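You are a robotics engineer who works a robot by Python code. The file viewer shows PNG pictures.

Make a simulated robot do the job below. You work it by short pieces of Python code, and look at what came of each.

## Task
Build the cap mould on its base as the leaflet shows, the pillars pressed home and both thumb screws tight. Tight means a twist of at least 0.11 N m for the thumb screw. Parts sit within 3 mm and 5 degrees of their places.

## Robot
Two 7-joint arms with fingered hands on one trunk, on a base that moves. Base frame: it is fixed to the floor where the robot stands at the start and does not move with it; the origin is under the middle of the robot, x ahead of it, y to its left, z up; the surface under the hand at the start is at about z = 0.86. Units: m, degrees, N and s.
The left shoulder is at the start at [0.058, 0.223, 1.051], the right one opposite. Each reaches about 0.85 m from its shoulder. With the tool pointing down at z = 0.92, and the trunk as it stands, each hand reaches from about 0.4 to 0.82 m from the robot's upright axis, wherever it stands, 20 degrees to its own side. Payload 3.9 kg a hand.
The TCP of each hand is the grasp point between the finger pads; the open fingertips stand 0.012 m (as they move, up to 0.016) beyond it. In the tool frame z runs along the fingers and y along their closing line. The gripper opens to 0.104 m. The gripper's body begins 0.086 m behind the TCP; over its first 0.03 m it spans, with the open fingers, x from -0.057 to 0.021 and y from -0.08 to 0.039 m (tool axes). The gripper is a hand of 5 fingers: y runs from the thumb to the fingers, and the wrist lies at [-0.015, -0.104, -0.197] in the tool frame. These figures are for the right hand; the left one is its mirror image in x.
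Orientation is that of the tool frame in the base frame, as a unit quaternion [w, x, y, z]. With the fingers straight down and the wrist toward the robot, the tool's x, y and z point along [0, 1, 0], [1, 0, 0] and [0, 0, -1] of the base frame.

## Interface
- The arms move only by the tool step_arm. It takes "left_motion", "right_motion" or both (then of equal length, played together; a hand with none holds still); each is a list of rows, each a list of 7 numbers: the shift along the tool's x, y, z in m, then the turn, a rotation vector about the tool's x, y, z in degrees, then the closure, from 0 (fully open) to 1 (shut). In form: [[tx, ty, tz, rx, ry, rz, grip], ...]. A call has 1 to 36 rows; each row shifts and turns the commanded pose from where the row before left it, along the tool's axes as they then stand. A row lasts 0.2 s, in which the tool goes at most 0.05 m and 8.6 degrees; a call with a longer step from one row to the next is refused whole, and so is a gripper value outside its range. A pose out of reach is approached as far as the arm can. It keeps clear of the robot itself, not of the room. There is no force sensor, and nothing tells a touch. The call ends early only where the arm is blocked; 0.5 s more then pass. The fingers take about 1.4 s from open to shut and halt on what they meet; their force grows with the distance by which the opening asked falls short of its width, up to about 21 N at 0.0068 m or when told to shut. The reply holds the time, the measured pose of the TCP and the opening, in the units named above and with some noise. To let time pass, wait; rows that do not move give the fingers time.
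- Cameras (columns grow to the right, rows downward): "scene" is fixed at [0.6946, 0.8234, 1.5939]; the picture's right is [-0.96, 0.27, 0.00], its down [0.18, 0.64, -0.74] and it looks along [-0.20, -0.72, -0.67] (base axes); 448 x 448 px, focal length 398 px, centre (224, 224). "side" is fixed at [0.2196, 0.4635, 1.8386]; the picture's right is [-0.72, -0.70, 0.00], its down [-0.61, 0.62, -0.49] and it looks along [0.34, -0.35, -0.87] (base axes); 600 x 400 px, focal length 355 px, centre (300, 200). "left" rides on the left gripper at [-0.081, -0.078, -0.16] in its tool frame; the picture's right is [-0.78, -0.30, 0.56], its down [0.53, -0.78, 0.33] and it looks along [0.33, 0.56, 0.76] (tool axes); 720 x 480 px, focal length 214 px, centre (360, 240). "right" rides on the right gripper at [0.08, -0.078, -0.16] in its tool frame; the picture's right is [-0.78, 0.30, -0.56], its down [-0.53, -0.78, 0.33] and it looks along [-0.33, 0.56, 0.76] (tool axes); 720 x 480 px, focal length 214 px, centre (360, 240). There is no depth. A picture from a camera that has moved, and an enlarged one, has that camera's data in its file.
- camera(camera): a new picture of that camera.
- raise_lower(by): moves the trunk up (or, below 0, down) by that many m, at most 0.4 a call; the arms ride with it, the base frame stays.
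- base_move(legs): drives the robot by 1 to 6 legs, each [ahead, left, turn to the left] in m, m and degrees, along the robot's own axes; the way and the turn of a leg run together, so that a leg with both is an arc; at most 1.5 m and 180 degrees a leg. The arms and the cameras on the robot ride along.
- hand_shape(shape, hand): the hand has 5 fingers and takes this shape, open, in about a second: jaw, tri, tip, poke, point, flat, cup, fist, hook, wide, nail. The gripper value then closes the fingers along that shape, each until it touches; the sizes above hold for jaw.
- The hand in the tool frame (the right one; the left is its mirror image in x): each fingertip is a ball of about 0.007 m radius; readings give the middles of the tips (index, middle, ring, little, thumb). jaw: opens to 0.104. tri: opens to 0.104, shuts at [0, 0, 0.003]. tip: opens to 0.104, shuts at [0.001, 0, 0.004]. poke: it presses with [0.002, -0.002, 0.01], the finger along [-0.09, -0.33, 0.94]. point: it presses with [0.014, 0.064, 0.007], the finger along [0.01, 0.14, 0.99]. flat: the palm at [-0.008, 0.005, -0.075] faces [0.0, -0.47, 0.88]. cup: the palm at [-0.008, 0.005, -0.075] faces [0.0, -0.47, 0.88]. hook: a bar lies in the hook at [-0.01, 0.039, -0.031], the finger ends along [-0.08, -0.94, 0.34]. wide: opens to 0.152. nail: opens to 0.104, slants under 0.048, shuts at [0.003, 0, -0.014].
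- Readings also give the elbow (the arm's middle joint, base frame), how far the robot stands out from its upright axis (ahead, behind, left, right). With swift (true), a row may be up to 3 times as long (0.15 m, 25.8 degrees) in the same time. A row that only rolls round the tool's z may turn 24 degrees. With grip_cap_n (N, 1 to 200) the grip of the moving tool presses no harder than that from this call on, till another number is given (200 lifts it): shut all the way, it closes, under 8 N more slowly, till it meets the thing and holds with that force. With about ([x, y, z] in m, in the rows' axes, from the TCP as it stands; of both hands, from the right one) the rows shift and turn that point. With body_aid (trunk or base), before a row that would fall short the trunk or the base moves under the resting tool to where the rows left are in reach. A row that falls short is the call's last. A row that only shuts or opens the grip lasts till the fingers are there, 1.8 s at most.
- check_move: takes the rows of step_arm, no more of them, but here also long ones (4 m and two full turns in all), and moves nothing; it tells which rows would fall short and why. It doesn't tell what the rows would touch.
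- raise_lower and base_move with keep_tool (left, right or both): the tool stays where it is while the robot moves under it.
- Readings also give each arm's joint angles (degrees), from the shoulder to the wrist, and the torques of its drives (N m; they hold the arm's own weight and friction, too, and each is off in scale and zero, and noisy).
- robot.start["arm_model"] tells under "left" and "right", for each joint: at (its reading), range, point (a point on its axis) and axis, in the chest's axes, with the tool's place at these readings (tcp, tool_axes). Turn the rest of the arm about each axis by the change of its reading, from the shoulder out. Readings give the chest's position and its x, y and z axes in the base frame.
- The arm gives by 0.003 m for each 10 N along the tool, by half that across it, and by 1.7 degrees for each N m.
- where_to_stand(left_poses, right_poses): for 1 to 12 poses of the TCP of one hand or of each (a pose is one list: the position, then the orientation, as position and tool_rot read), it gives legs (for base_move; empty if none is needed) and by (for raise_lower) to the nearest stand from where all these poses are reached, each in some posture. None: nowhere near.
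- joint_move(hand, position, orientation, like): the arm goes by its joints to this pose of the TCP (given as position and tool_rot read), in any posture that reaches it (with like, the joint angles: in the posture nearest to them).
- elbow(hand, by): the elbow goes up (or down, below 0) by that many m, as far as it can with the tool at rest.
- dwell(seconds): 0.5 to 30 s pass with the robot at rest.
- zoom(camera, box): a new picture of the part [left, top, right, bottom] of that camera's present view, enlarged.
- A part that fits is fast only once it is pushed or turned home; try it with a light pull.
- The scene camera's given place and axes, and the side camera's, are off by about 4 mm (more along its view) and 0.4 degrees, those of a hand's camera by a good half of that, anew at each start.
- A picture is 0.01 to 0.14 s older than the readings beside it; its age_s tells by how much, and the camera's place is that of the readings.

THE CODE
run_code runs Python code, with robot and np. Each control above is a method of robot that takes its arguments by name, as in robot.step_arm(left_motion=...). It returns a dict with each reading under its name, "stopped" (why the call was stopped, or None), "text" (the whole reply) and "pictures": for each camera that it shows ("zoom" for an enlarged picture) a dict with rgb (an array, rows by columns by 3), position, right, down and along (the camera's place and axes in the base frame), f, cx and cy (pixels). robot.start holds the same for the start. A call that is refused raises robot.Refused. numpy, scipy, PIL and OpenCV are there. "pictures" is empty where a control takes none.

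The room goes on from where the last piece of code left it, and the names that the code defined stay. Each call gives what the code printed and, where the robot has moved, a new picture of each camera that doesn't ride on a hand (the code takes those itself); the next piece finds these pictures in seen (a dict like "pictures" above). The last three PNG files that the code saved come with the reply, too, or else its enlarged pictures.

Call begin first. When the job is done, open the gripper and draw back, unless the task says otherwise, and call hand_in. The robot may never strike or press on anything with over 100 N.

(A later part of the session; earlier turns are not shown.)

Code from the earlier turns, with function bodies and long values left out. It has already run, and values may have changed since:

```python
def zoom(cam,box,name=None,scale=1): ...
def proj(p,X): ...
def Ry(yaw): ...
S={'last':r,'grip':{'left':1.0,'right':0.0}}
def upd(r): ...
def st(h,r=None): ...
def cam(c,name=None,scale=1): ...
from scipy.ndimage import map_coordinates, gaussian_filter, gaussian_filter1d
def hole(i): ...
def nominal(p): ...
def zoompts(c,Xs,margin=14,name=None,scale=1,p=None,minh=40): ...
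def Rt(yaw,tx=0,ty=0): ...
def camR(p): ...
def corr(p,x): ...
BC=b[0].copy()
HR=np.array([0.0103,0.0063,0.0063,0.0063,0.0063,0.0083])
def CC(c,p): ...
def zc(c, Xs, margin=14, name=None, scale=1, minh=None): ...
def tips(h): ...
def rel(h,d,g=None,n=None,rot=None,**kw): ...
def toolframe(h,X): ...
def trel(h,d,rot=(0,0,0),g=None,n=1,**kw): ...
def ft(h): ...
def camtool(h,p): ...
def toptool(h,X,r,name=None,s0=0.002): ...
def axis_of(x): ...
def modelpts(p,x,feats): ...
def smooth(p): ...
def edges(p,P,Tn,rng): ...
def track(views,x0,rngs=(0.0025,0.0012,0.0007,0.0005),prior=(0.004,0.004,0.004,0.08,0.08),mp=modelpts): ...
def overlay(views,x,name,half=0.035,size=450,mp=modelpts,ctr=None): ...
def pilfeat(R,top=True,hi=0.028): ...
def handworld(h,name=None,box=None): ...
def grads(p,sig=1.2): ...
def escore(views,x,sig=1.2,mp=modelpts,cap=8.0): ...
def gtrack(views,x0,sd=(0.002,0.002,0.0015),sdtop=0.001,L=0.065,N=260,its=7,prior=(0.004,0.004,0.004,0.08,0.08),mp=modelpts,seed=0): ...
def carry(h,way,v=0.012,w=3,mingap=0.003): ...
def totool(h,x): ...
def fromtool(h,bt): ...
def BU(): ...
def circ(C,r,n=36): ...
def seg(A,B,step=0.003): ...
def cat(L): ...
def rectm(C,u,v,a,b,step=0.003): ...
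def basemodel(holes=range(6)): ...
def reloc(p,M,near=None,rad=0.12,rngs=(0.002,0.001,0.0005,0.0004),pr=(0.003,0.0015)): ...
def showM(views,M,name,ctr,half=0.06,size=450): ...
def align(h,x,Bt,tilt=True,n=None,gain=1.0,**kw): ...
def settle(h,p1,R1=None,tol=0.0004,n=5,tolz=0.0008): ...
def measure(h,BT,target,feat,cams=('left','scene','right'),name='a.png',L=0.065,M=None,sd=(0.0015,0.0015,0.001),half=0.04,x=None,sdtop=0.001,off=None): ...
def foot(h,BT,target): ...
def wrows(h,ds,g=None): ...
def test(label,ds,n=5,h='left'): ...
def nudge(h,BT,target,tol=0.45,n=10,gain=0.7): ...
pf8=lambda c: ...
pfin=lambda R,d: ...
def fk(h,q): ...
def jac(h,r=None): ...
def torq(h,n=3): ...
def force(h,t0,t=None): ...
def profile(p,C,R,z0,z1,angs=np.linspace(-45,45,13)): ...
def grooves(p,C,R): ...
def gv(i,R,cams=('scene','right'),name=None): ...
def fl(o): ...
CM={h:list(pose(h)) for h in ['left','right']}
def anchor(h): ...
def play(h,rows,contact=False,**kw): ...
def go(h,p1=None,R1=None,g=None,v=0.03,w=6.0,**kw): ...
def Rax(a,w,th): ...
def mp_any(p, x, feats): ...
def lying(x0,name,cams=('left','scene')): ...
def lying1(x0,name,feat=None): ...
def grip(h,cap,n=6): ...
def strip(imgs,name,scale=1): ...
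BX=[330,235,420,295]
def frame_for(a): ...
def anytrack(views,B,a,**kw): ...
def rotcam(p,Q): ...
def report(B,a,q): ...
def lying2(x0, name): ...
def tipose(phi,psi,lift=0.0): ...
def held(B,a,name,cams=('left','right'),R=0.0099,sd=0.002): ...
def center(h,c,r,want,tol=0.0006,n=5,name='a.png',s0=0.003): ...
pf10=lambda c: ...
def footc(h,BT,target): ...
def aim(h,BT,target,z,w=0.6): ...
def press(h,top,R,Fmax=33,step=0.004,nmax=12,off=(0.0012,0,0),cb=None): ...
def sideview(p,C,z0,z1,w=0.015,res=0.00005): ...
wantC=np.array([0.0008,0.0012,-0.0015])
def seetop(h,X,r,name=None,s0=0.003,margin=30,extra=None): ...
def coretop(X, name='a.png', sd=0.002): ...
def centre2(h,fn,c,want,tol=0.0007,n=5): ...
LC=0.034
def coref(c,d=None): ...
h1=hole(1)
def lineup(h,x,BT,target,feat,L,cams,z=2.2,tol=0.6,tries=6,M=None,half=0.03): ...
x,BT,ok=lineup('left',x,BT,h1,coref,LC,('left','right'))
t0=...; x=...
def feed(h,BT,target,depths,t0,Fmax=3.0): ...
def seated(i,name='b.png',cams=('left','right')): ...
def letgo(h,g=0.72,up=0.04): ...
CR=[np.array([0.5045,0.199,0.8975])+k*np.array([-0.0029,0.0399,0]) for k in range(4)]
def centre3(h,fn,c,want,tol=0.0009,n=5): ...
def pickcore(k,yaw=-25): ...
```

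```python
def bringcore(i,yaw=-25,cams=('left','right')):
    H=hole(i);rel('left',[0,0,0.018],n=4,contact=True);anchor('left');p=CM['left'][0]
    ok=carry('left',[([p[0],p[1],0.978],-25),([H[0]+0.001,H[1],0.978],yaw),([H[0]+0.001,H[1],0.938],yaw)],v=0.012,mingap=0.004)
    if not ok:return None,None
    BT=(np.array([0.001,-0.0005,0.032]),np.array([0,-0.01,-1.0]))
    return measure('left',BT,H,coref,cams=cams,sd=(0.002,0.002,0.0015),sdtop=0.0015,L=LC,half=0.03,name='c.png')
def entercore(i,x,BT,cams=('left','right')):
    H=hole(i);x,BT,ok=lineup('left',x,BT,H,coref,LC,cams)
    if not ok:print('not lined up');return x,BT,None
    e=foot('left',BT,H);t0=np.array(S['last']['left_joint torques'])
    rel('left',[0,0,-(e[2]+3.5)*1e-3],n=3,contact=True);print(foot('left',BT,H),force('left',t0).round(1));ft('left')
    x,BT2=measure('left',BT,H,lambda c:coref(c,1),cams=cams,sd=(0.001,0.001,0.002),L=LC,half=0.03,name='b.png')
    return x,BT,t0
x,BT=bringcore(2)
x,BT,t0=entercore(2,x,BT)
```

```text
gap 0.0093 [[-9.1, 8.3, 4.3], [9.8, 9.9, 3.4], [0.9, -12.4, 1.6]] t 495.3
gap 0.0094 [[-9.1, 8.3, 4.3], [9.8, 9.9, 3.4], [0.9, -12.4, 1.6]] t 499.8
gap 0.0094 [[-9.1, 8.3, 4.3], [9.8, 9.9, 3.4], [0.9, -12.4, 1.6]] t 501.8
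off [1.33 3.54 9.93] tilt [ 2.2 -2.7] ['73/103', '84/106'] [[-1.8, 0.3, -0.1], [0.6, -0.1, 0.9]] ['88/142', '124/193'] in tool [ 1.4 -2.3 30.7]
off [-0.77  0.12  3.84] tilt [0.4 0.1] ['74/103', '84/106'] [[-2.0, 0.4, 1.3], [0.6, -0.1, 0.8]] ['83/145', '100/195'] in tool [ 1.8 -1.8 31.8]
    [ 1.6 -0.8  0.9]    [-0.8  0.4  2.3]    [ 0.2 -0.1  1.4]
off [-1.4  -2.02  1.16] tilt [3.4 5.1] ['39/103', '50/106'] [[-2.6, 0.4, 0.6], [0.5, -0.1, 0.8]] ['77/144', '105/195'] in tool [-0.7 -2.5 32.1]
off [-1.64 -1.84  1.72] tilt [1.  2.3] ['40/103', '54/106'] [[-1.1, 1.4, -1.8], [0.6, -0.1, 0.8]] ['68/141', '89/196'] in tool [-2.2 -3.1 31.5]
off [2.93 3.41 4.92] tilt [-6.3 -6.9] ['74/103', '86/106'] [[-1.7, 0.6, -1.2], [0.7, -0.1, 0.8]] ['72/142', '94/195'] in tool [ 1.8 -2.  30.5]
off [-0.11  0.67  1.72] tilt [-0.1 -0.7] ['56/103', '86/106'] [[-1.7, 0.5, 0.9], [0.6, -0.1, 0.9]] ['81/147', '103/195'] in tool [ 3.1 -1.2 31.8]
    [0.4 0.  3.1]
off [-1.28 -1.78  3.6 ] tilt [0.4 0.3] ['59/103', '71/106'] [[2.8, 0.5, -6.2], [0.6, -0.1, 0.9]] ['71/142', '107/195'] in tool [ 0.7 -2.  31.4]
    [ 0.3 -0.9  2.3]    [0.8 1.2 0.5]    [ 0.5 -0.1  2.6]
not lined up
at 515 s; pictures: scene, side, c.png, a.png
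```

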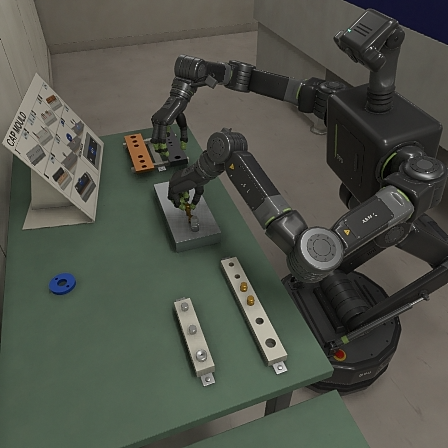

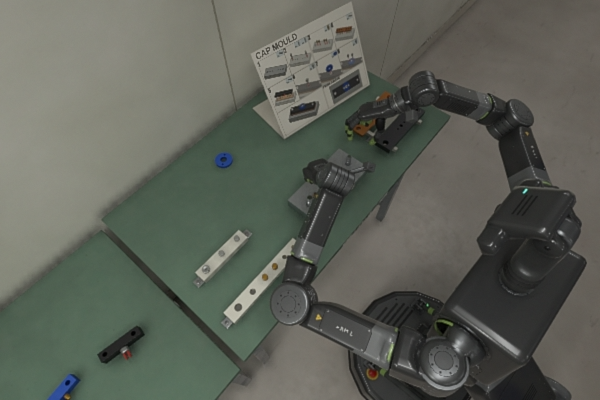

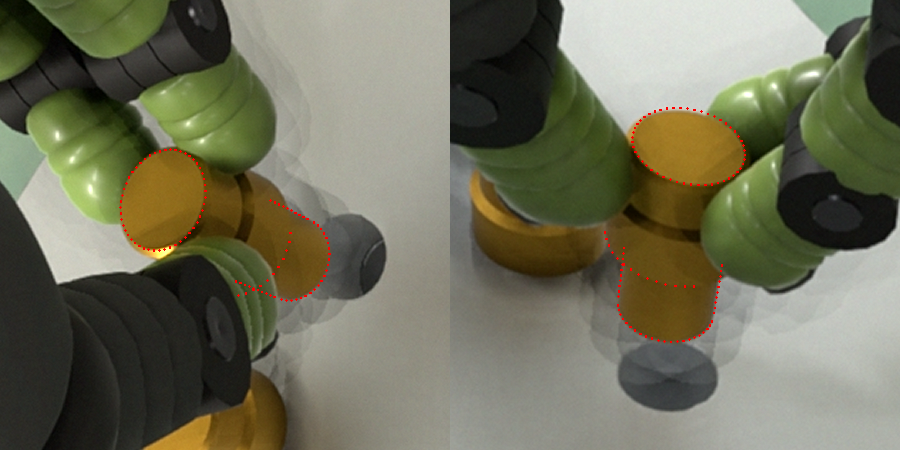

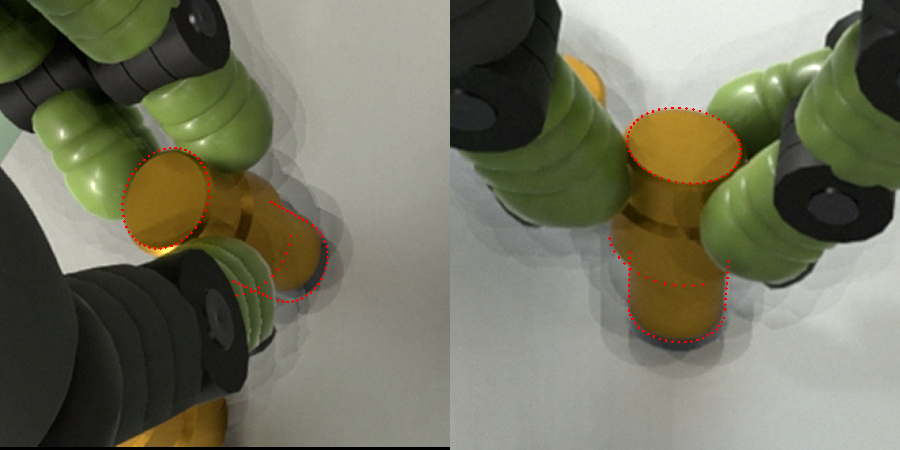

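```python
def irls(fun,x0,prior,fs,its=6,xp=None):
    x=np.array(x0,float);prior=np.array(prior,float);xp=x.copy() if xp is None else xp
    for it in range(its):
        r=fun(x);J=np.stack([(fun(x+np.eye(len(x))[k]*prior[k]*1e-2)-r)/1e-2 for k in range(len(x))],1)
        w=1/(1+(r/fs)**2)/0.5**2
        A=J.T@(J*w[:,None])+np.eye(len(x));g=J.T@(w*r)+(x-xp)/prior
        x=x-np.linalg.solve(A,g)*prior
    return x,fun(x)
def reloc(p,M,near=None,rad=0.2,rngs=(0.003,0.0015,0.0007,0.0005),pr=(0.002,0.0012)):
    P,Tn=M;d=P-p['position'];uv=proj(p,P);H,W=p['rgb'].shape[:2]
    m=(d@p['along']>0.03)&(uv[:,0]>5)&(uv[:,0]<W-5)&(uv[:,1]>5)&(uv[:,1]<H-5)
    if near is not None:m&=np.linalg.norm(P-near,axis=1)<rad
    P,Tn=P[m],Tn[m];x=np.zeros(6);prior=np.array([pr[0]]*3+[pr[1]]*3);smooth(p)
    if len(P)<5:q=dict(p);q['shift']=np.zeros(3);q['q']='none';return q
    for rng in rngs:
        e,n,ok,mpp=edges(corr(p,x),P,Tn,rng)
        x,r=irls(lambda x:(((proj(corr(p,x),P)-e)*n).sum(1)*mpp*1e3)[ok],x,prior,max(0.12,rng*300),xp=np.zeros(6))
    q=corr(p,x);good=(np.abs(r)<0.25).sum()
    c=P.mean(0) if near is None else np.array(near);d=camR(q)@(camR(p).T@(c-p['position']))+q['position']-c
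    q['shift']=d;q['q']='%d/%d'%(good,len(P));return q
def track(views,x0,rngs=(0.0025,0.0012,0.0007,0.0005),prior=(0.004,0.004,0.004,0.08,0.08),mp=modelpts):
    x=np.array(x0,float);x0=x.copy()
    for rng in rngs:
        E=[edges(p,*mp(p,x,f),rng) for p,f in views]
        def res(x,cat_=True):
            r=[(((proj(p,mp(p,x,f)[0])-e)*n).sum(1)*mpp*1e3)[ok] for (p,f),(e,n,ok,mpp) in zip(views,E)]
            return np.concatenate(r) if cat_ else r
        x,_=irls(res,x,prior,max(0.12,rng*300),xp=x0)
    return x,['%d/%d'%((np.abs(r)<0.25).sum(),len(e[2])) for r,e in zip(res(x,False),E)]
def brasskey(p):
    q={k:v for k,v in p.items() if not(k in('g','sm') or k.startswith('gr'))};im=gaussian_filter(p['rgb'].astype(float),(0.6,0.6,0))
    ch=np.clip((im[...,0]-im[...,1])/(im[...,0]+im[...,1]+10),0,0.17)/0.17;m=np.clip((ch-0.5)*4,0,1)
    from scipy.ndimage import minimum_filter
    m=minimum_filter(m,3);I=im[...,0];mean=(I*m).sum()/max(m.sum(),1)
    q['rgb']=np.stack([ch*200,100+1.5*(I-mean)*m,0*ch],-1).clip(0,255).astype(np.uint8);q['orig']=p['rgb'];return q
FREE=[2,3,4]
def worldM():
    u,v=BU();L=[circ(hole(i),HR[i]) for i in FREE]+rectm(BC,u,v,0.13,0.06)
    L+=[circ(hole(0)+[0,0,0.0405],0.0075),circ(hole(5)+[0,0,0.0405],0.0055)]
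    return cat(L)
def getview(c,h,target,L,M):
    if c in('left','right'):
        p=CC(c,cam(c))
        w=CC(c,zoompts(c,[target+np.array(d) for d in[[0.07,0.07,0],[-0.07,0.07,0],[0.07,-0.07,0],[-0.07,-0.07,0]]],0,None,1,p,60))
        w=reloc(w,M,target)
        if c==h:v=zoom(h,[310,225,430,305] if h=='left' else [290,225,410,305])
        else:v=zoompts(c,[target+[0,0,L+0.01],target+[0.02,0.02,0],target-[0.02,0.02,0]],10,None,1,p,40)
        v=dict(v);v.update(nominal(w));v=reloc(v,M,target,rngs=(0.0006,0.0004),pr=(0.0003,0.0003));v['shift']=v['shift']+w['shift'];v['q']=w['q']+' '+v['q'];v['wide']=w
        return v
    v=zc(c,[target+[0,0,L+0.01],target+[0.02,0.02,0],target-[0.02,0.02,0]],margin=10)
    return reloc(v,M,target,rngs=(0.001,0.0005),pr=(0.0001,0.0002))
def measure(h,BT,target,feat,cams=('left','right'),name='a.png',L=0.065,M=None,sd=(0.0015,0.0015,0.001),half=0.04,x=None,sdtop=0.001,key=None):
    x=fromtool(h,BT) if x is None else x;M=M or worldM();key=key or S.get('key')
    raw=[(getview(c,h,target,L,M),feat(c)) for c in cams];views=[(key(v) if key else v,f) for v,f in raw]
    S['views']=raw;S['kviews']=views
    x,q=gtrack(views,x,sd=sd,L=L,sdtop=sdtop,N=180)
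    print('off',((x[:3]-target)*1e3).round(2),'tilt',np.degrees(x[3:]).round(1),q,[(v['shift']*1e3).round(1).tolist() for v,f in views],[v['q'] for v,f in views],'in tool',(totool(h,x)[0]*1e3).round(1))
    if name:overlay(raw,x,name,half)
    return x,totool(h,x)
S['key']=brasskey
def coref(c,d=None):
    lo=[('sil',0.0015,0.010,0.006),('arc',0.0007,0.006,-80,80)] if d is None else []
    if c=='left': return lo+[('arc',LC,0.0065,0,353),('sil',0.017,0.023,0.0085,(1,))]
    if c=='scene': return lo+[('arc',0.016,0.0085,-80,80)]
    return lo+[('arc',LC,0.0065,0,353),('arc',0.016,0.0085,-85,-45),('sil',0.016,0.021,0.0085,(-1,))]
h2=hole(2);st('left')
x,BT=measure('left',BT,h2,coref,L=LC,half=0.03,sd=(0.0015,0.0015,0.001))
overlay(S['kviews'],x,'b.png',0.03);showM([v['wide'] for v,f in S['views']],worldM(),'c.png',h2,0.11,600)
```

```text
left p [0.5687 0.0086 0.9298] yaw -24.9 z [ 0.006 -0.032 -0.999] gap 0.0077 q [89.4, 21.8, -62.6, 96.3, 57.1, -85.1, 41.8] t 514.7
off [0.26 0.65 2.09] tilt [2.4 0.9] ['70/93', '59/98'] [[-2.3, 0.3, 0.5], [0.7, 0.1, 0.7]] ['163/277 43/91', '238/306 84/122'] in tool [ 1.3 -2.6 31.8]
at 515 s; pictures: a.png, b.png, c.png
```

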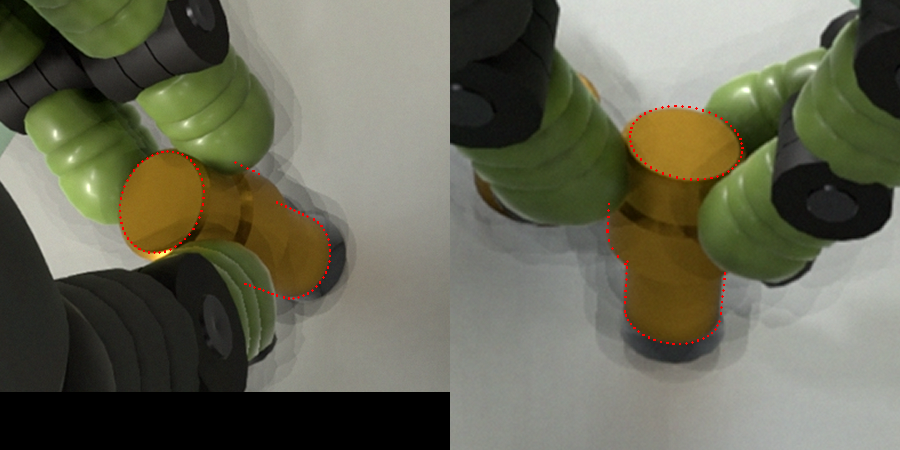

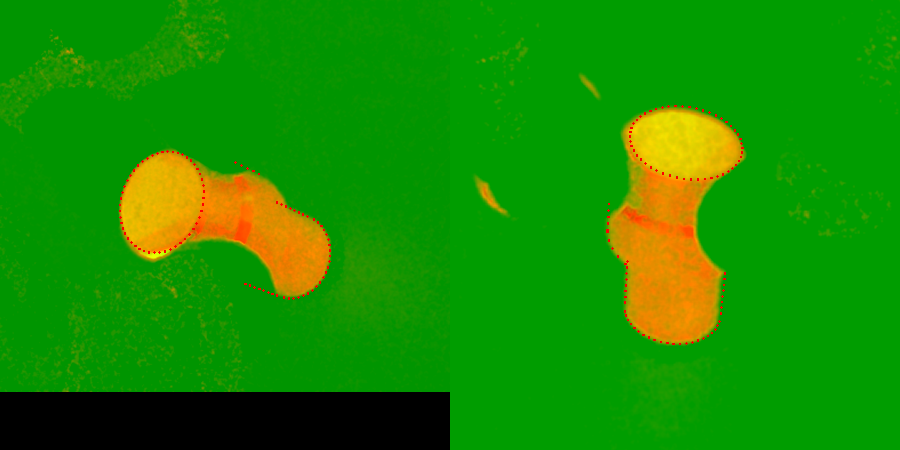

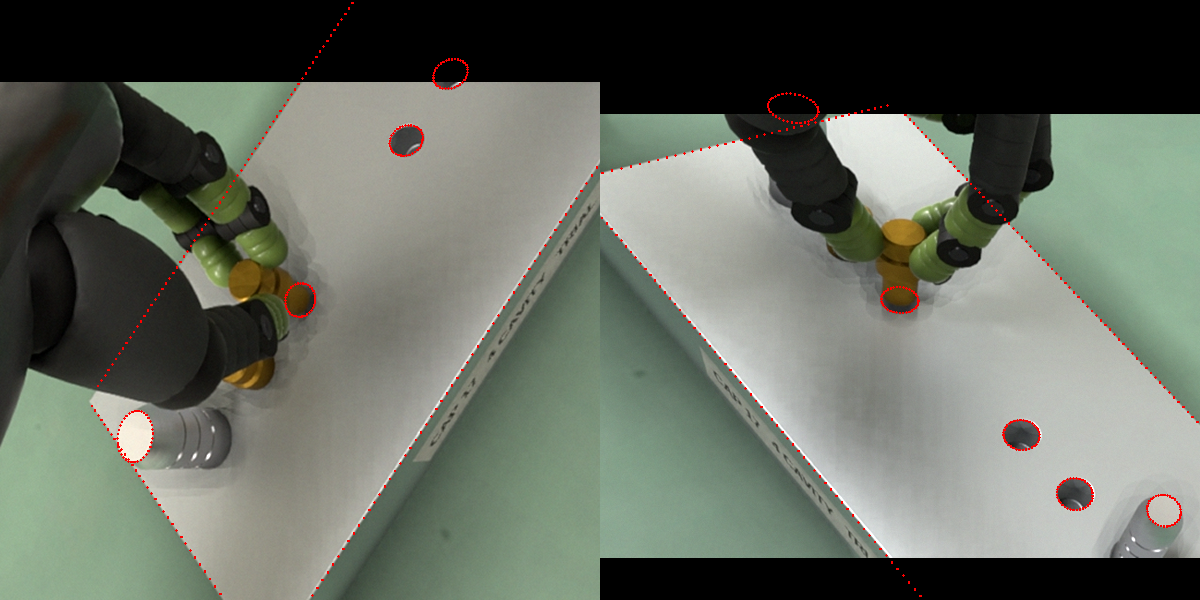

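```python
e=foot('left',BT,h2);t0=np.array(S['last']['left_joint torques'])
rel('left',[-0.0003,-0.0004,-(e[2]+3.5)*1e-3],n=3,contact=True);print(foot('left',BT,h2),force('left',t0).round(1));ft('left')
x,BT2=measure('left',BT,h2,lambda c:coref(c,1),sd=(0.001,0.001,0.002),L=LC,half=0.03,name='b.png')
```

```text
[-2.1397  0.7545 -3.3071] [-0.  -0.1 -0.3]
gap 0.0077 [[-9.1, 8.3, 4.3], [9.1, 10.5, 4.1], [0.9, -13.2, 2.5]] t 515.8
off [-0.07  0.09 -3.83] tilt [2.7 0. ] ['41/55', '35/60'] [[-1.0, 0.6, -0.1], [0.7, 0.1, 0.7]] ['163/273 41/86', '231/306 82/122'] in tool [ 1.6 -0.4 32.4]
at 516 s; pictures: scene, side, b.png
```

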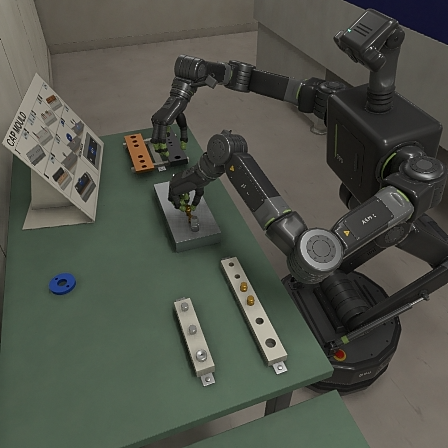

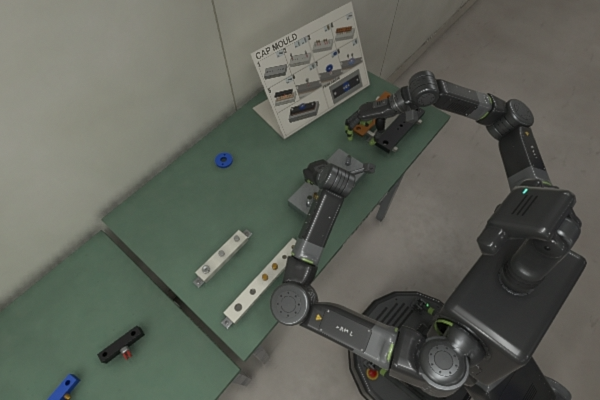

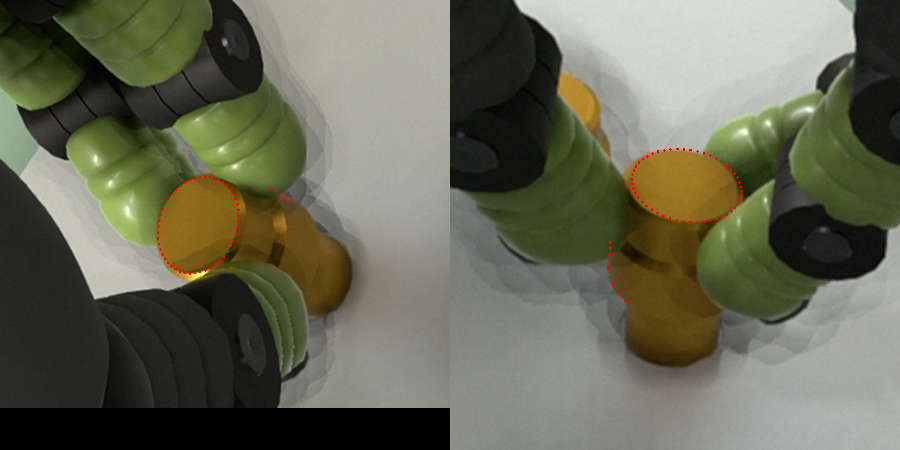

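```python
feed('left',BT,h2,[9,14,17.5],t0)
letgo('left');FREE=[3,4];_=seated(2,'c.png')
pickcore(2)
```

```text
[-0.2  0.2 -9.7] [-0.3  0.4  0.8] gap 0.0054 [[-8.3, 9.5, 4.7], [9.2, 9.7, 2.9], [-0.4, -12.7, 3.0]] t 517.4
[ -0.2  -0.2 -14. ] [0.3 0.6 0.2] gap 0.0048 [[-8.9, 8.1, 4.6], [9.2, 9.7, 2.9], [0.9, -12.9, 2.4]] t 519.0
[  0.2  -1.  -16.4] [ 1.2  0.8 -3.7] gap 0.0067 [[-9.2, 8.1, 3.9], [9.4, 10.2, 3.0], [0.9, -13.3, 2.9]] t 520.6
off [  0.48   0.73 -15.2 ] tilt [-0.9 -1.9] ['63/100', '64/100'] [[-1.2, 0.7, -1.1], [0.7, -0.0, 0.6]] ['135/246 22/63', '222/270 68/86'] in tool [ 3.4 -2.9 69.4]
top [0.4987 0.2787 0.8975] ['113/125'] tool [-0.8  0.7 20.5]
top [0.4985 0.279  0.8975] ['113/125'] tool [ 1.6 -0.8 -2. ]
top [0.4977 0.2779 0.8975] ['114/125'] tool [-1.8  1.3 -0.7]
top [0.4981 0.2772 0.8975] ['115/125'] tool [ 2.   1.6 -1.3]
top [0.4981 0.2772 0.8975] ['117/125'] tool [ 2.   1.7 -1. ]
top [0.4995 0.2783 0.8975] ['112/125'] tool [ 1.6  0.6 -3.6]
gaps [0.0107, 0.0095, 0.0095]
gap 0.0095 [[-8.8, 8.8, 4.1], [9.2, 10.3, 1.9], [-0.5, -13.1, 3.2]] t 537.9
gap 0.0095 [[-9.0, 8.8, 3.8], [9.2, 10.3, 1.9], [0.7, -13.5, 2.0]] t 540.8
at 541 s; pictures: scene, side, c.png, a.png, b.png
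```

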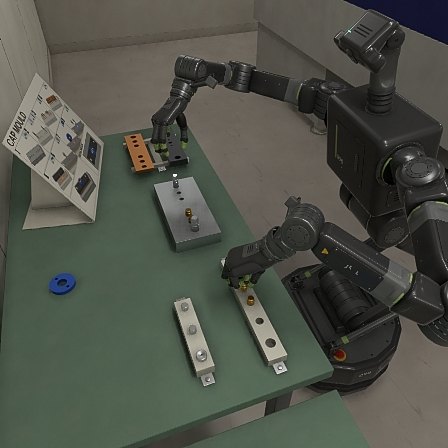

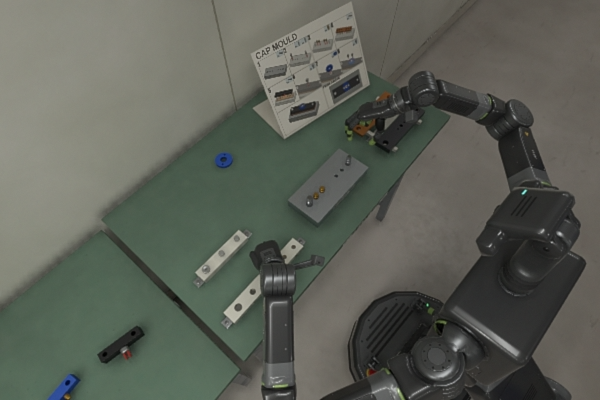

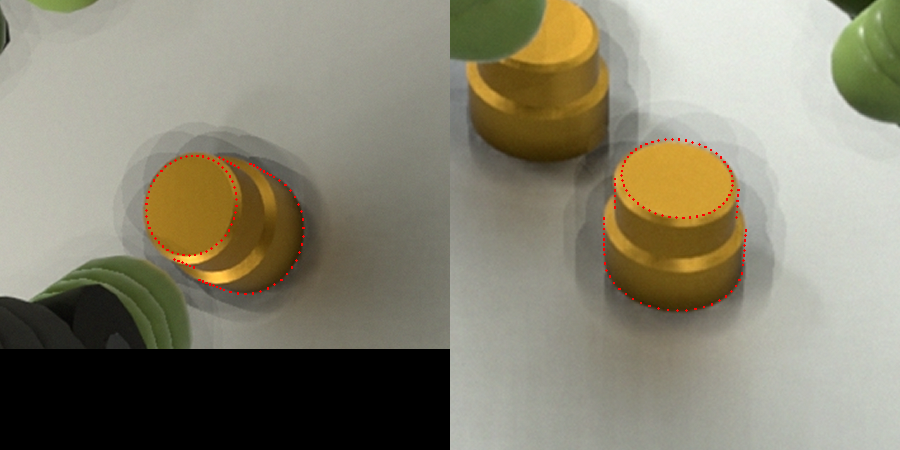

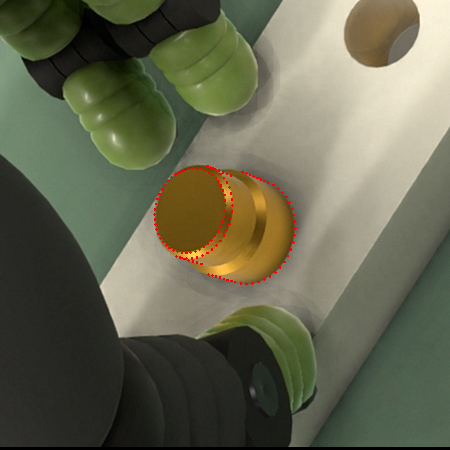

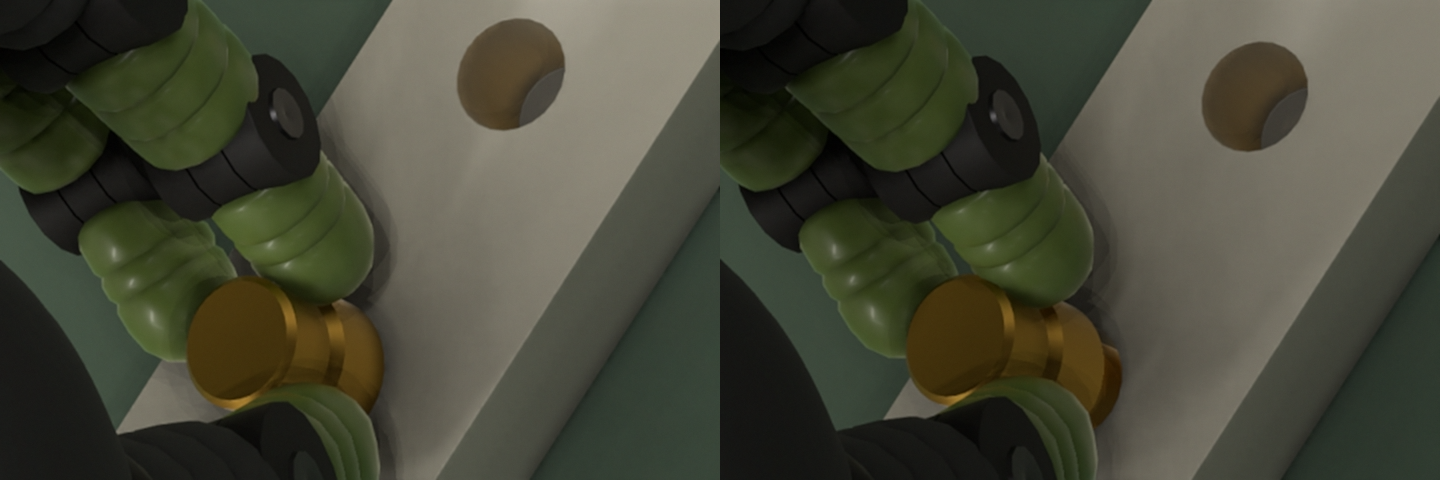

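```python
go('right',[0.57,-0.29,1.0],Rt(30,15,0))
C3=('left','right','scene')
x,BT=bringcore(3,cams=C3)
x,BT,t0=entercore(3,x,BT,cams=C3)
```

```text
gap 0.0064 [[-9.4, 7.4, 4.5], [9.0, 10.2, 4.4], [0.4, -12.4, 2.8]] t 545.3
gap 0.0064 [[-9.4, 7.4, 4.5], [9.0, 10.2, 4.4], [0.4, -12.4, 2.8]] t 552.1
gap 0.0064 [[-9.4, 7.4, 4.5], [9.0, 10.2, 4.4], [0.4, -12.4, 2.8]] t 553.3
off [1.43 2.08 8.27] tilt [ 0.8 -1.3] ['62/93', '50/98', '35/60'] [[-1.5, 0.5, 1.0], [0.3, -1.0, 0.0], [0.0, -0.0, 0.1]] ['211/297 65/110', '245/286 139/182', '134/336'] in tool [ 3.  -1.2 32.6]
off [0.42 1.43 4.17] tilt [ 0.2 -0.3] ['58/93', '47/98', '37/60'] [[-1.7, 0.4, 0.4], [0.3, -1.0, 0.1], [-0.1, 0.0, 0.1]] ['201/298 61/111', '242/286 131/183', '126/336'] in tool [ 2.6 -1.7 32.2]
    [0.5 0.2 1.2]
off [-0.07  0.02  1.77] tilt [ 0.1 -0.5] ['65/93', '51/98', '37/60'] [[-1.4, 0.1, 0.6], [0.2, -1.0, 0.0], [-0.0, -0.0, 0.2]] ['192/298 55/111', '242/286 142/183', '117/336'] in tool [ 2.2 -2.1 31.6]
[-0.376   0.9203 -1.6298] [-0.6  0.3  0.2]
gap 0.0047 [[-9.4, 7.4, 4.5], [9.0, 10.2, 4.4], [1.0, -13.5, 3.0]] t 556.3
off [-0.31 -0.34 -3.97] tilt [1.2 1.2] ['35/55', '36/60', '12/22'] [[-2.1, 1.5, 0.4], [0.2, -1.0, 0.1], [-0.1, 0.0, 0.1]] ['192/299 59/110', '235/286 133/183', '126/336'] in tool [ 1.1 -1.6 33.9]
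at 556 s; pictures: scene, side, c.png, a.png, b.png
```

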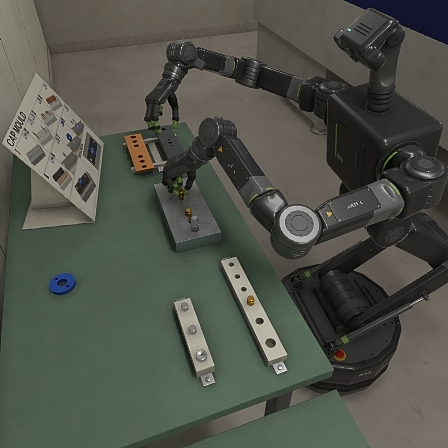

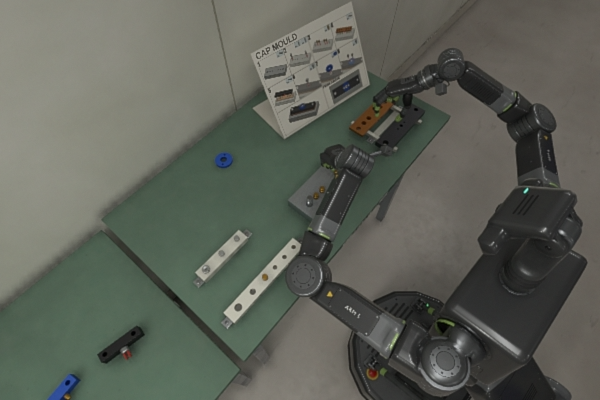

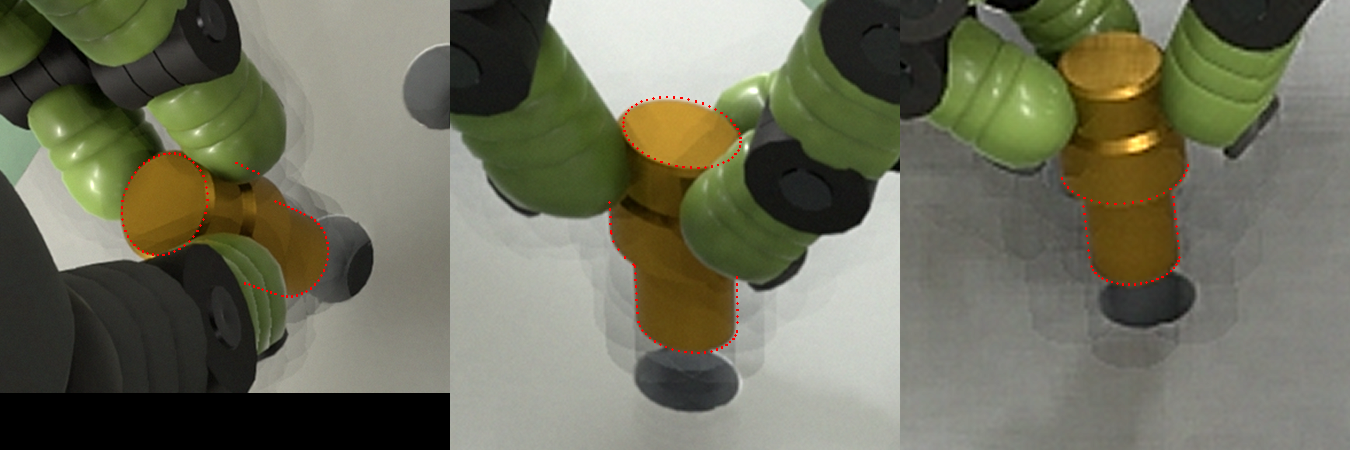

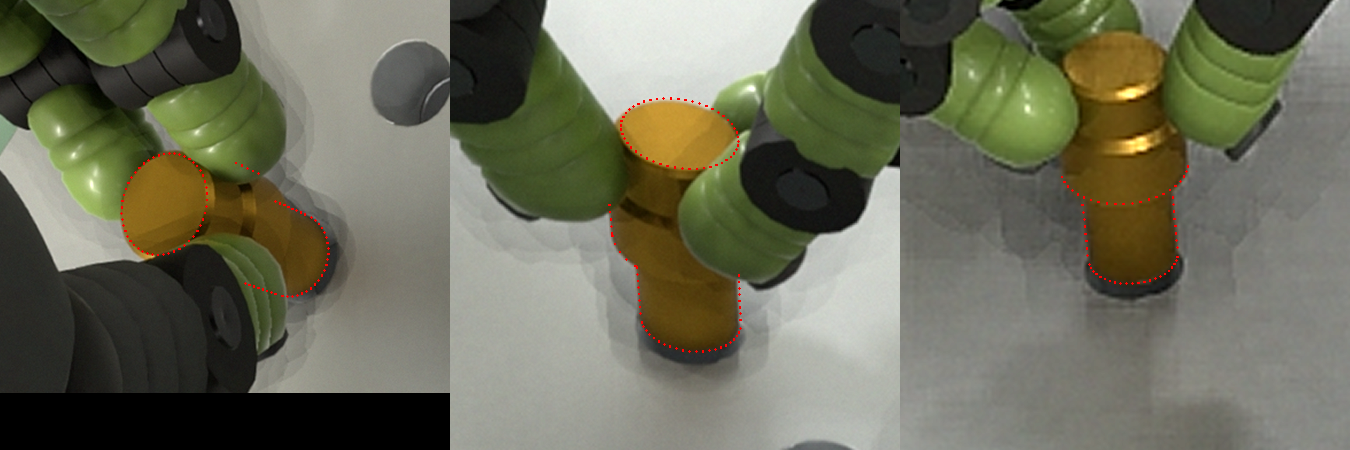

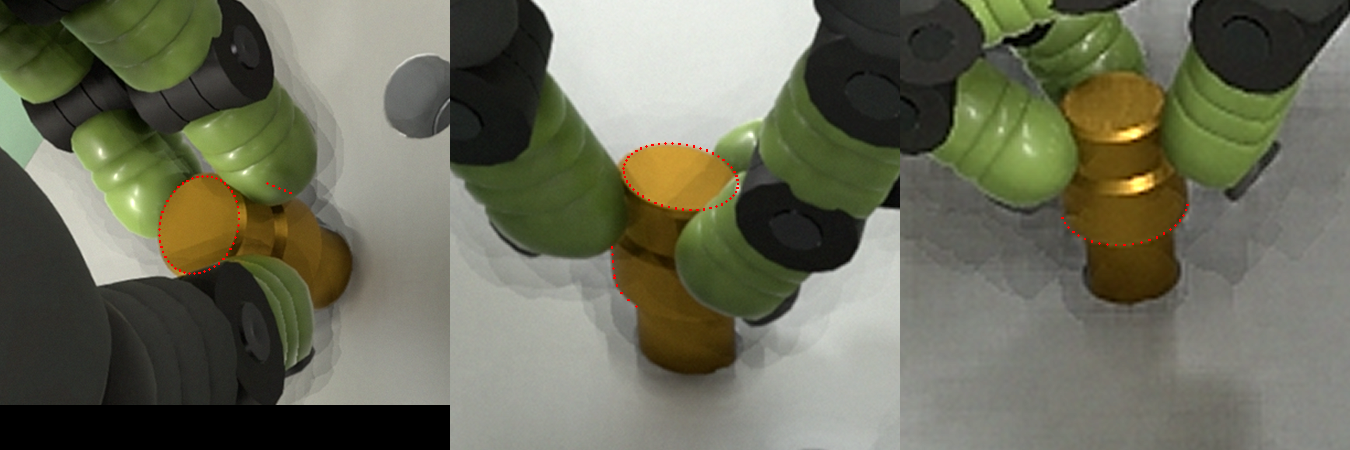

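```python
feed('left',BT,hole(3),[9,14,17.5],t0)
letgo('left');FREE=[4];_=seated(3,'c.png')
pickcore(3)
```

```text
[-0.6 -1.1 -8.1] [-0.3  0.1  0.5] gap 0.0063 [[-9.4, 7.4, 4.5], [9.0, 10.2, 4.4], [-0.2, -12.1, 2.4]] t 557.6
[  0.3   0.4 -13. ] [0.  0.3 0.3] gap 0.0065 [[-9.4, 7.4, 4.5], [9.0, 10.2, 4.4], [-0.2, -12.1, 2.4]] t 559.0
[  1.6  -1.  -16.9] [ 0.4  0.4 -4. ] gap 0.0067 [[-9.6, 6.1, 3.6], [9.1, 10.8, 3.2], [-0.8, -13.0, 3.5]] t 560.4
off [  0.31   1.12 -15.17] tilt [-0.8 -1.7] ['75/100', '63/100'] [[-1.3, 0.6, 0.3], [0.2, -0.8, 0.2]] ['175/263 48/92', '221/250 118/147'] in tool [ 2.6 -3.3 70.2]
top [0.4959 0.3183 0.8975] ['106/125'] tool [ 0.2  2.  20.6]
top [0.4966 0.3187 0.8975] ['112/125'] tool [ 1.4  2.3 -2.2]
top [0.4959 0.3178 0.8975] ['111/125'] tool [-1.6  0.9 -3.4]
top [0.4956 0.3196 0.8975] ['114/125'] tool [ 2.   1.1 -0.7]
top [0.4954 0.3185 0.8975] ['114/125'] tool [ 1.  -0.5 -3.1]
top [0.4963 0.3173 0.8975] ['114/125'] tool [ 1.   2.7 -0.9]
gaps [0.0083, 0.0077, 0.0083, 0.0083]
gap 0.0083 [[-8.8, 10.9, 4.1], [8.0, 12.0, 4.5], [0.3, -11.3, 3.0]] t 579.9
gap 0.008 [[-8.8, 10.9, 4.1], [8.4, 10.9, 3.1], [-0.9, -12.6, 3.6]] t 582.9
at 583 s; pictures: scene, side, c.png, a.png, b.png
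```

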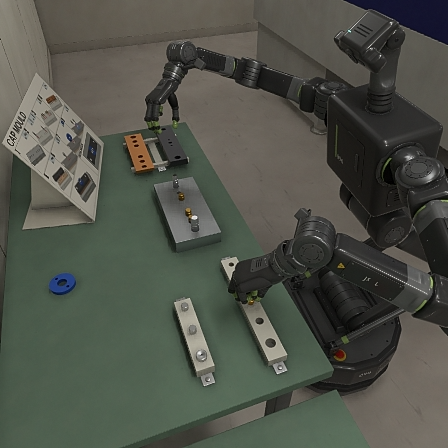

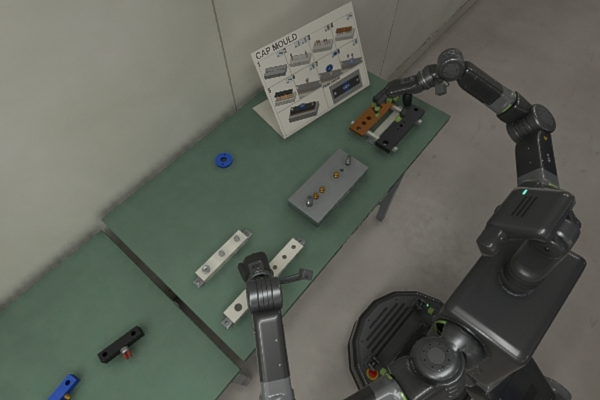

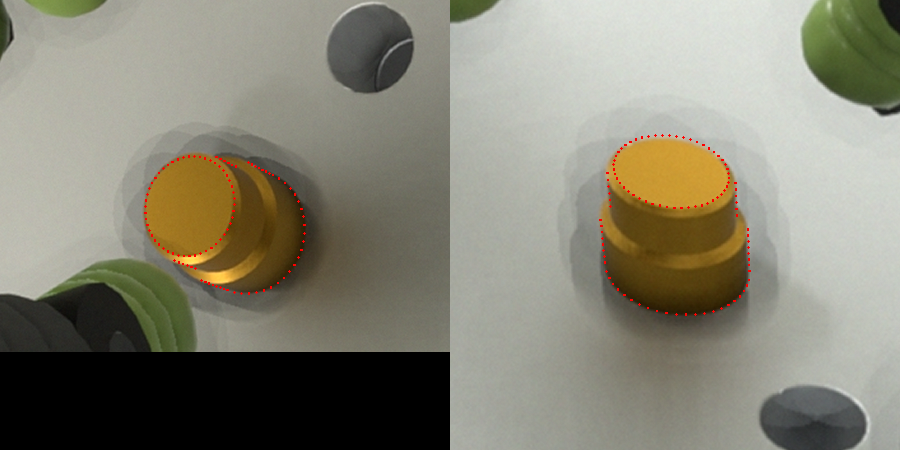

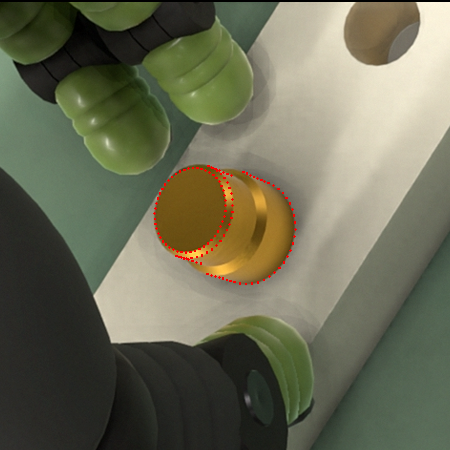

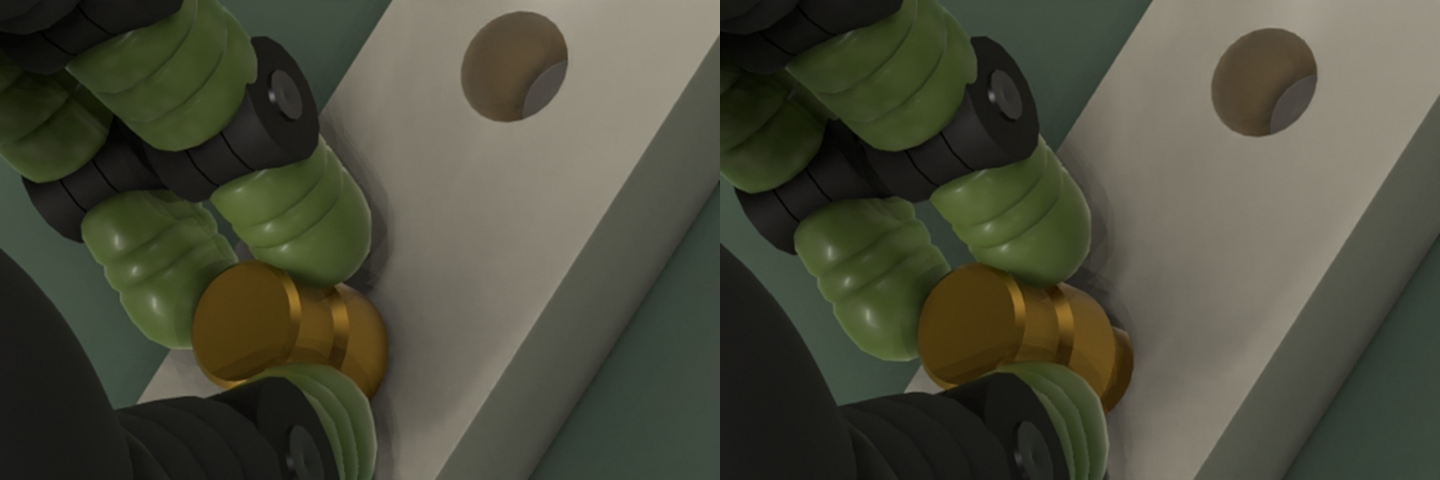

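```python
go('right',[0.56,-0.35,1.0],Rt(25,15,0))
x,BT=bringcore(4,yaw=-5,cams=C3)
x,BT,t0=entercore(4,x,BT,cams=C3)
```

```text
gap 0.0088 [[-8.8, 10.9, 4.1], [7.7, 12.4, 4.7], [-0.4, -12.3, 3.6]] t 586.6
gap 0.0089 [[-8.8, 10.9, 4.1], [8.7, 11.3, 2.3], [-0.4, -12.3, 3.6]] t 594.7
gap 0.0082 [[-8.8, 10.9, 4.1], [8.7, 11.3, 2.3], [0.9, -12.2, 2.8]] t 595.8
off [ 1.18  2.25 10.27] tilt [ 2.4 -0.8] ['68/93', '59/98', '16/60'] [[-1.6, 0.8, 0.9], [-0.9, -0.1, -0.9], [-0.0, 0.0, 0.1]] ['155/248 68/122', '194/226 145/167', '133/284'] in tool [ 2.4 -0.8 31.9]
off [-0.04  0.43  3.84] tilt [0.2 0.4] ['73/93', '62/98', '27/60'] [[-2.2, -0.5, -0.5], [-0.8, 0.0, -0.8], [-0.1, 0.0, 0.1]] ['144/244 66/119', '183/226 133/167', '129/284'] in tool [ 1.3 -1.5 32.4]
[-0.9422  0.3317 -3.1558] [0.2 0.2 0. ]
gap 0.0084 [[-8.8, 10.9, 4.1], [8.4, 11.8, 3.1], [0.1, -11.5, 2.8]] t 597.6
off [-0.07 -0.71 -3.99] tilt [0.4 1.5] ['41/55', '45/60', '17/22'] [[-2.3, -0.7, 0.9], [-0.9, 0.0, -0.8], [-0.1, 0.0, 0.1]] ['138/245 53/113', '195/226 133/167', '139/284'] in tool [ 0.3 -0.6 33.3]
at 598 s; pictures: scene, side, c.png, a.png, b.png
```

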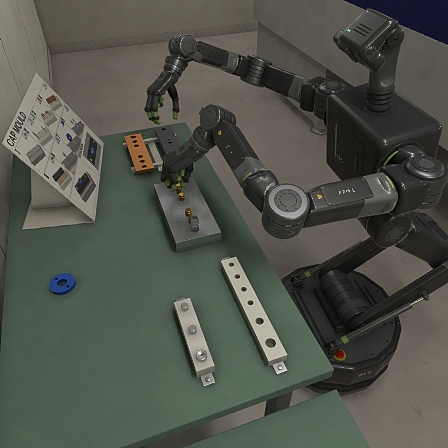

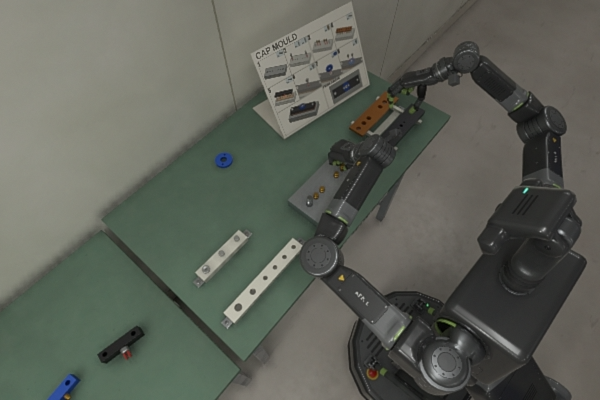

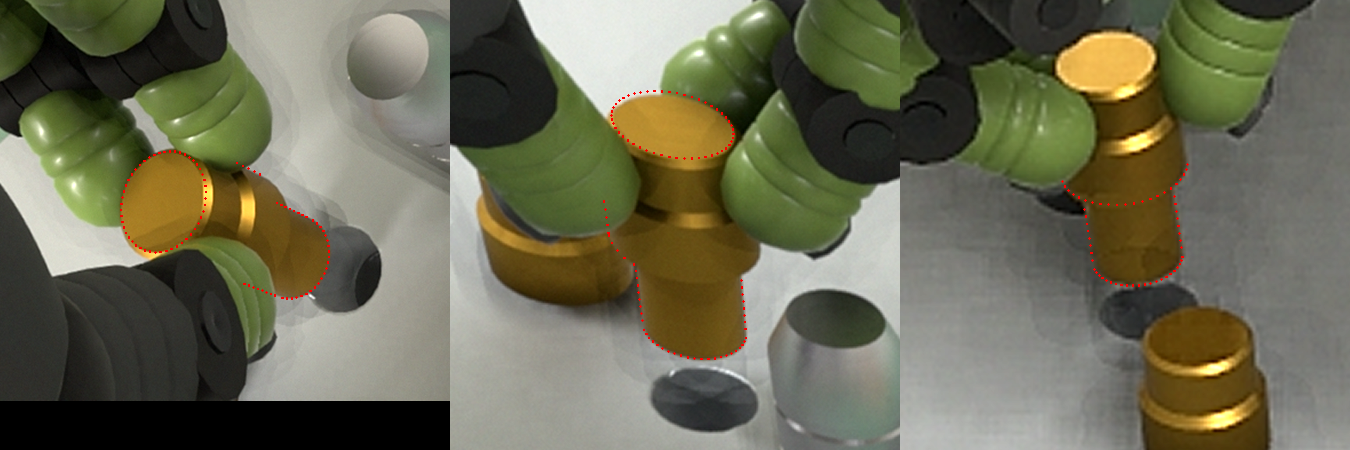

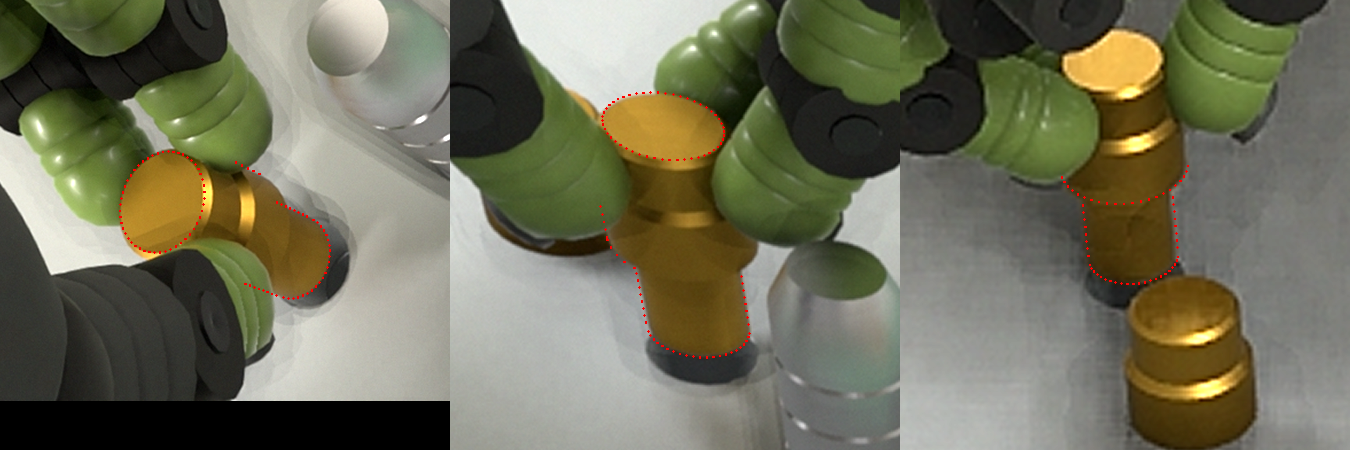

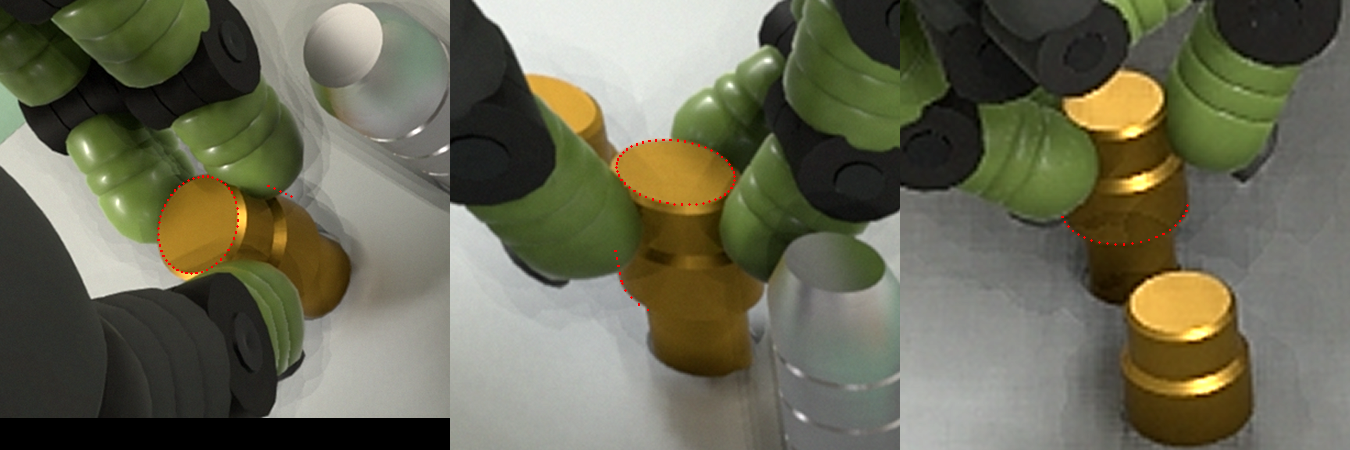

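```python
feed('left',BT,hole(4),[9,14,17.5],t0)
letgo('left',up=0.05);FREE=[]
rel('left',[0,0,0.02]);upd(robot.hand_shape(shape='poke',hand='left'));S['grip']['left']=0.0
for i,yw in [(4,-5),(3,-20),(2,-20),(1,-20)]:
    p=CM['left'][0];go('left',[p[0],p[1],0.962],v=0.012);go('left',hole(i)+[0.001,0,0.066],yw)
    press('left',hole(i)+[0,0,0.018],Ry(yw),Fmax=13,step=0.005,nmax=5)
p=CM['left'][0];go('left',[p[0],p[1],0.99],v=0.015);go('left',[0.50,0.25,1.02],-25)
zc('scene',[hole(0),hole(5)+[0,0,0.04]],name='a.png',scale=2);zc('right',[hole(0)+[0,0,0.04],hole(5),hole(5)+[0,0,0.04]],name='b.png',scale=1.5)
```

```text
[-0.4 -0.5 -8.8] [0.2 0.3 0.6] gap 0.0082 [[-8.8, 10.9, 4.1], [8.4, 11.8, 3.1], [-0.3, -12.2, 2.8]] t 599.0
[  0.2  -0.2 -13.1] [1.  0.5 0.1] gap 0.0081 [[-8.8, 10.9, 4.1], [8.4, 11.8, 3.1], [-0.3, -12.2, 2.8]] t 600.4
[  0.7  -0.3 -14.9] [ 1.5  0.8 -2.8] gap 0.0081 [[-8.8, 10.9, 4.1], [8.1, 11.0, 3.2], [-0.3, -12.2, 2.8]] t 601.7
tip [ 0.   0.3 11. ]
[0.  0.2 6.9] [-0.9  0.3 -4.5] 
[-0.1 -0.4  6.5] [ -2.2  -0.3 -13.1] 
tip [ 0.1  1.2 11.9]
[0.6 0.  7. ] [-1.3  1.2 -3.6] 
[ 0.6 -0.2  8.1] [ -1.7   0.7 -11. ] 
[-0.9 -0.5  6.9] [ -0.5  -0.4 -18.4] 
tip [ 2.3 -1.4 10.7]
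[ 3.3 -0.1  6.9] [-0.4  0.2 -4.2] 
[ 3.  -2.9  6.9] [ -2.   -0.1 -11.7] 
[ 4.1 -0.8  7.4] [ -2.6   0.5 -20.5] 
tip [-0.1 -1.4 10.9]
[ 0.7 -0.2  7.8] [ 0.1  0.5 -4.3] 
[ 1.2 -2.5  7.5] [ -1.5   0.6 -11.9] 
[ 0.4 -1.4  7.8] [ -0.1  -0.7 -18.6]
at 653 s; pictures: scene, side, a.png, b.png
```

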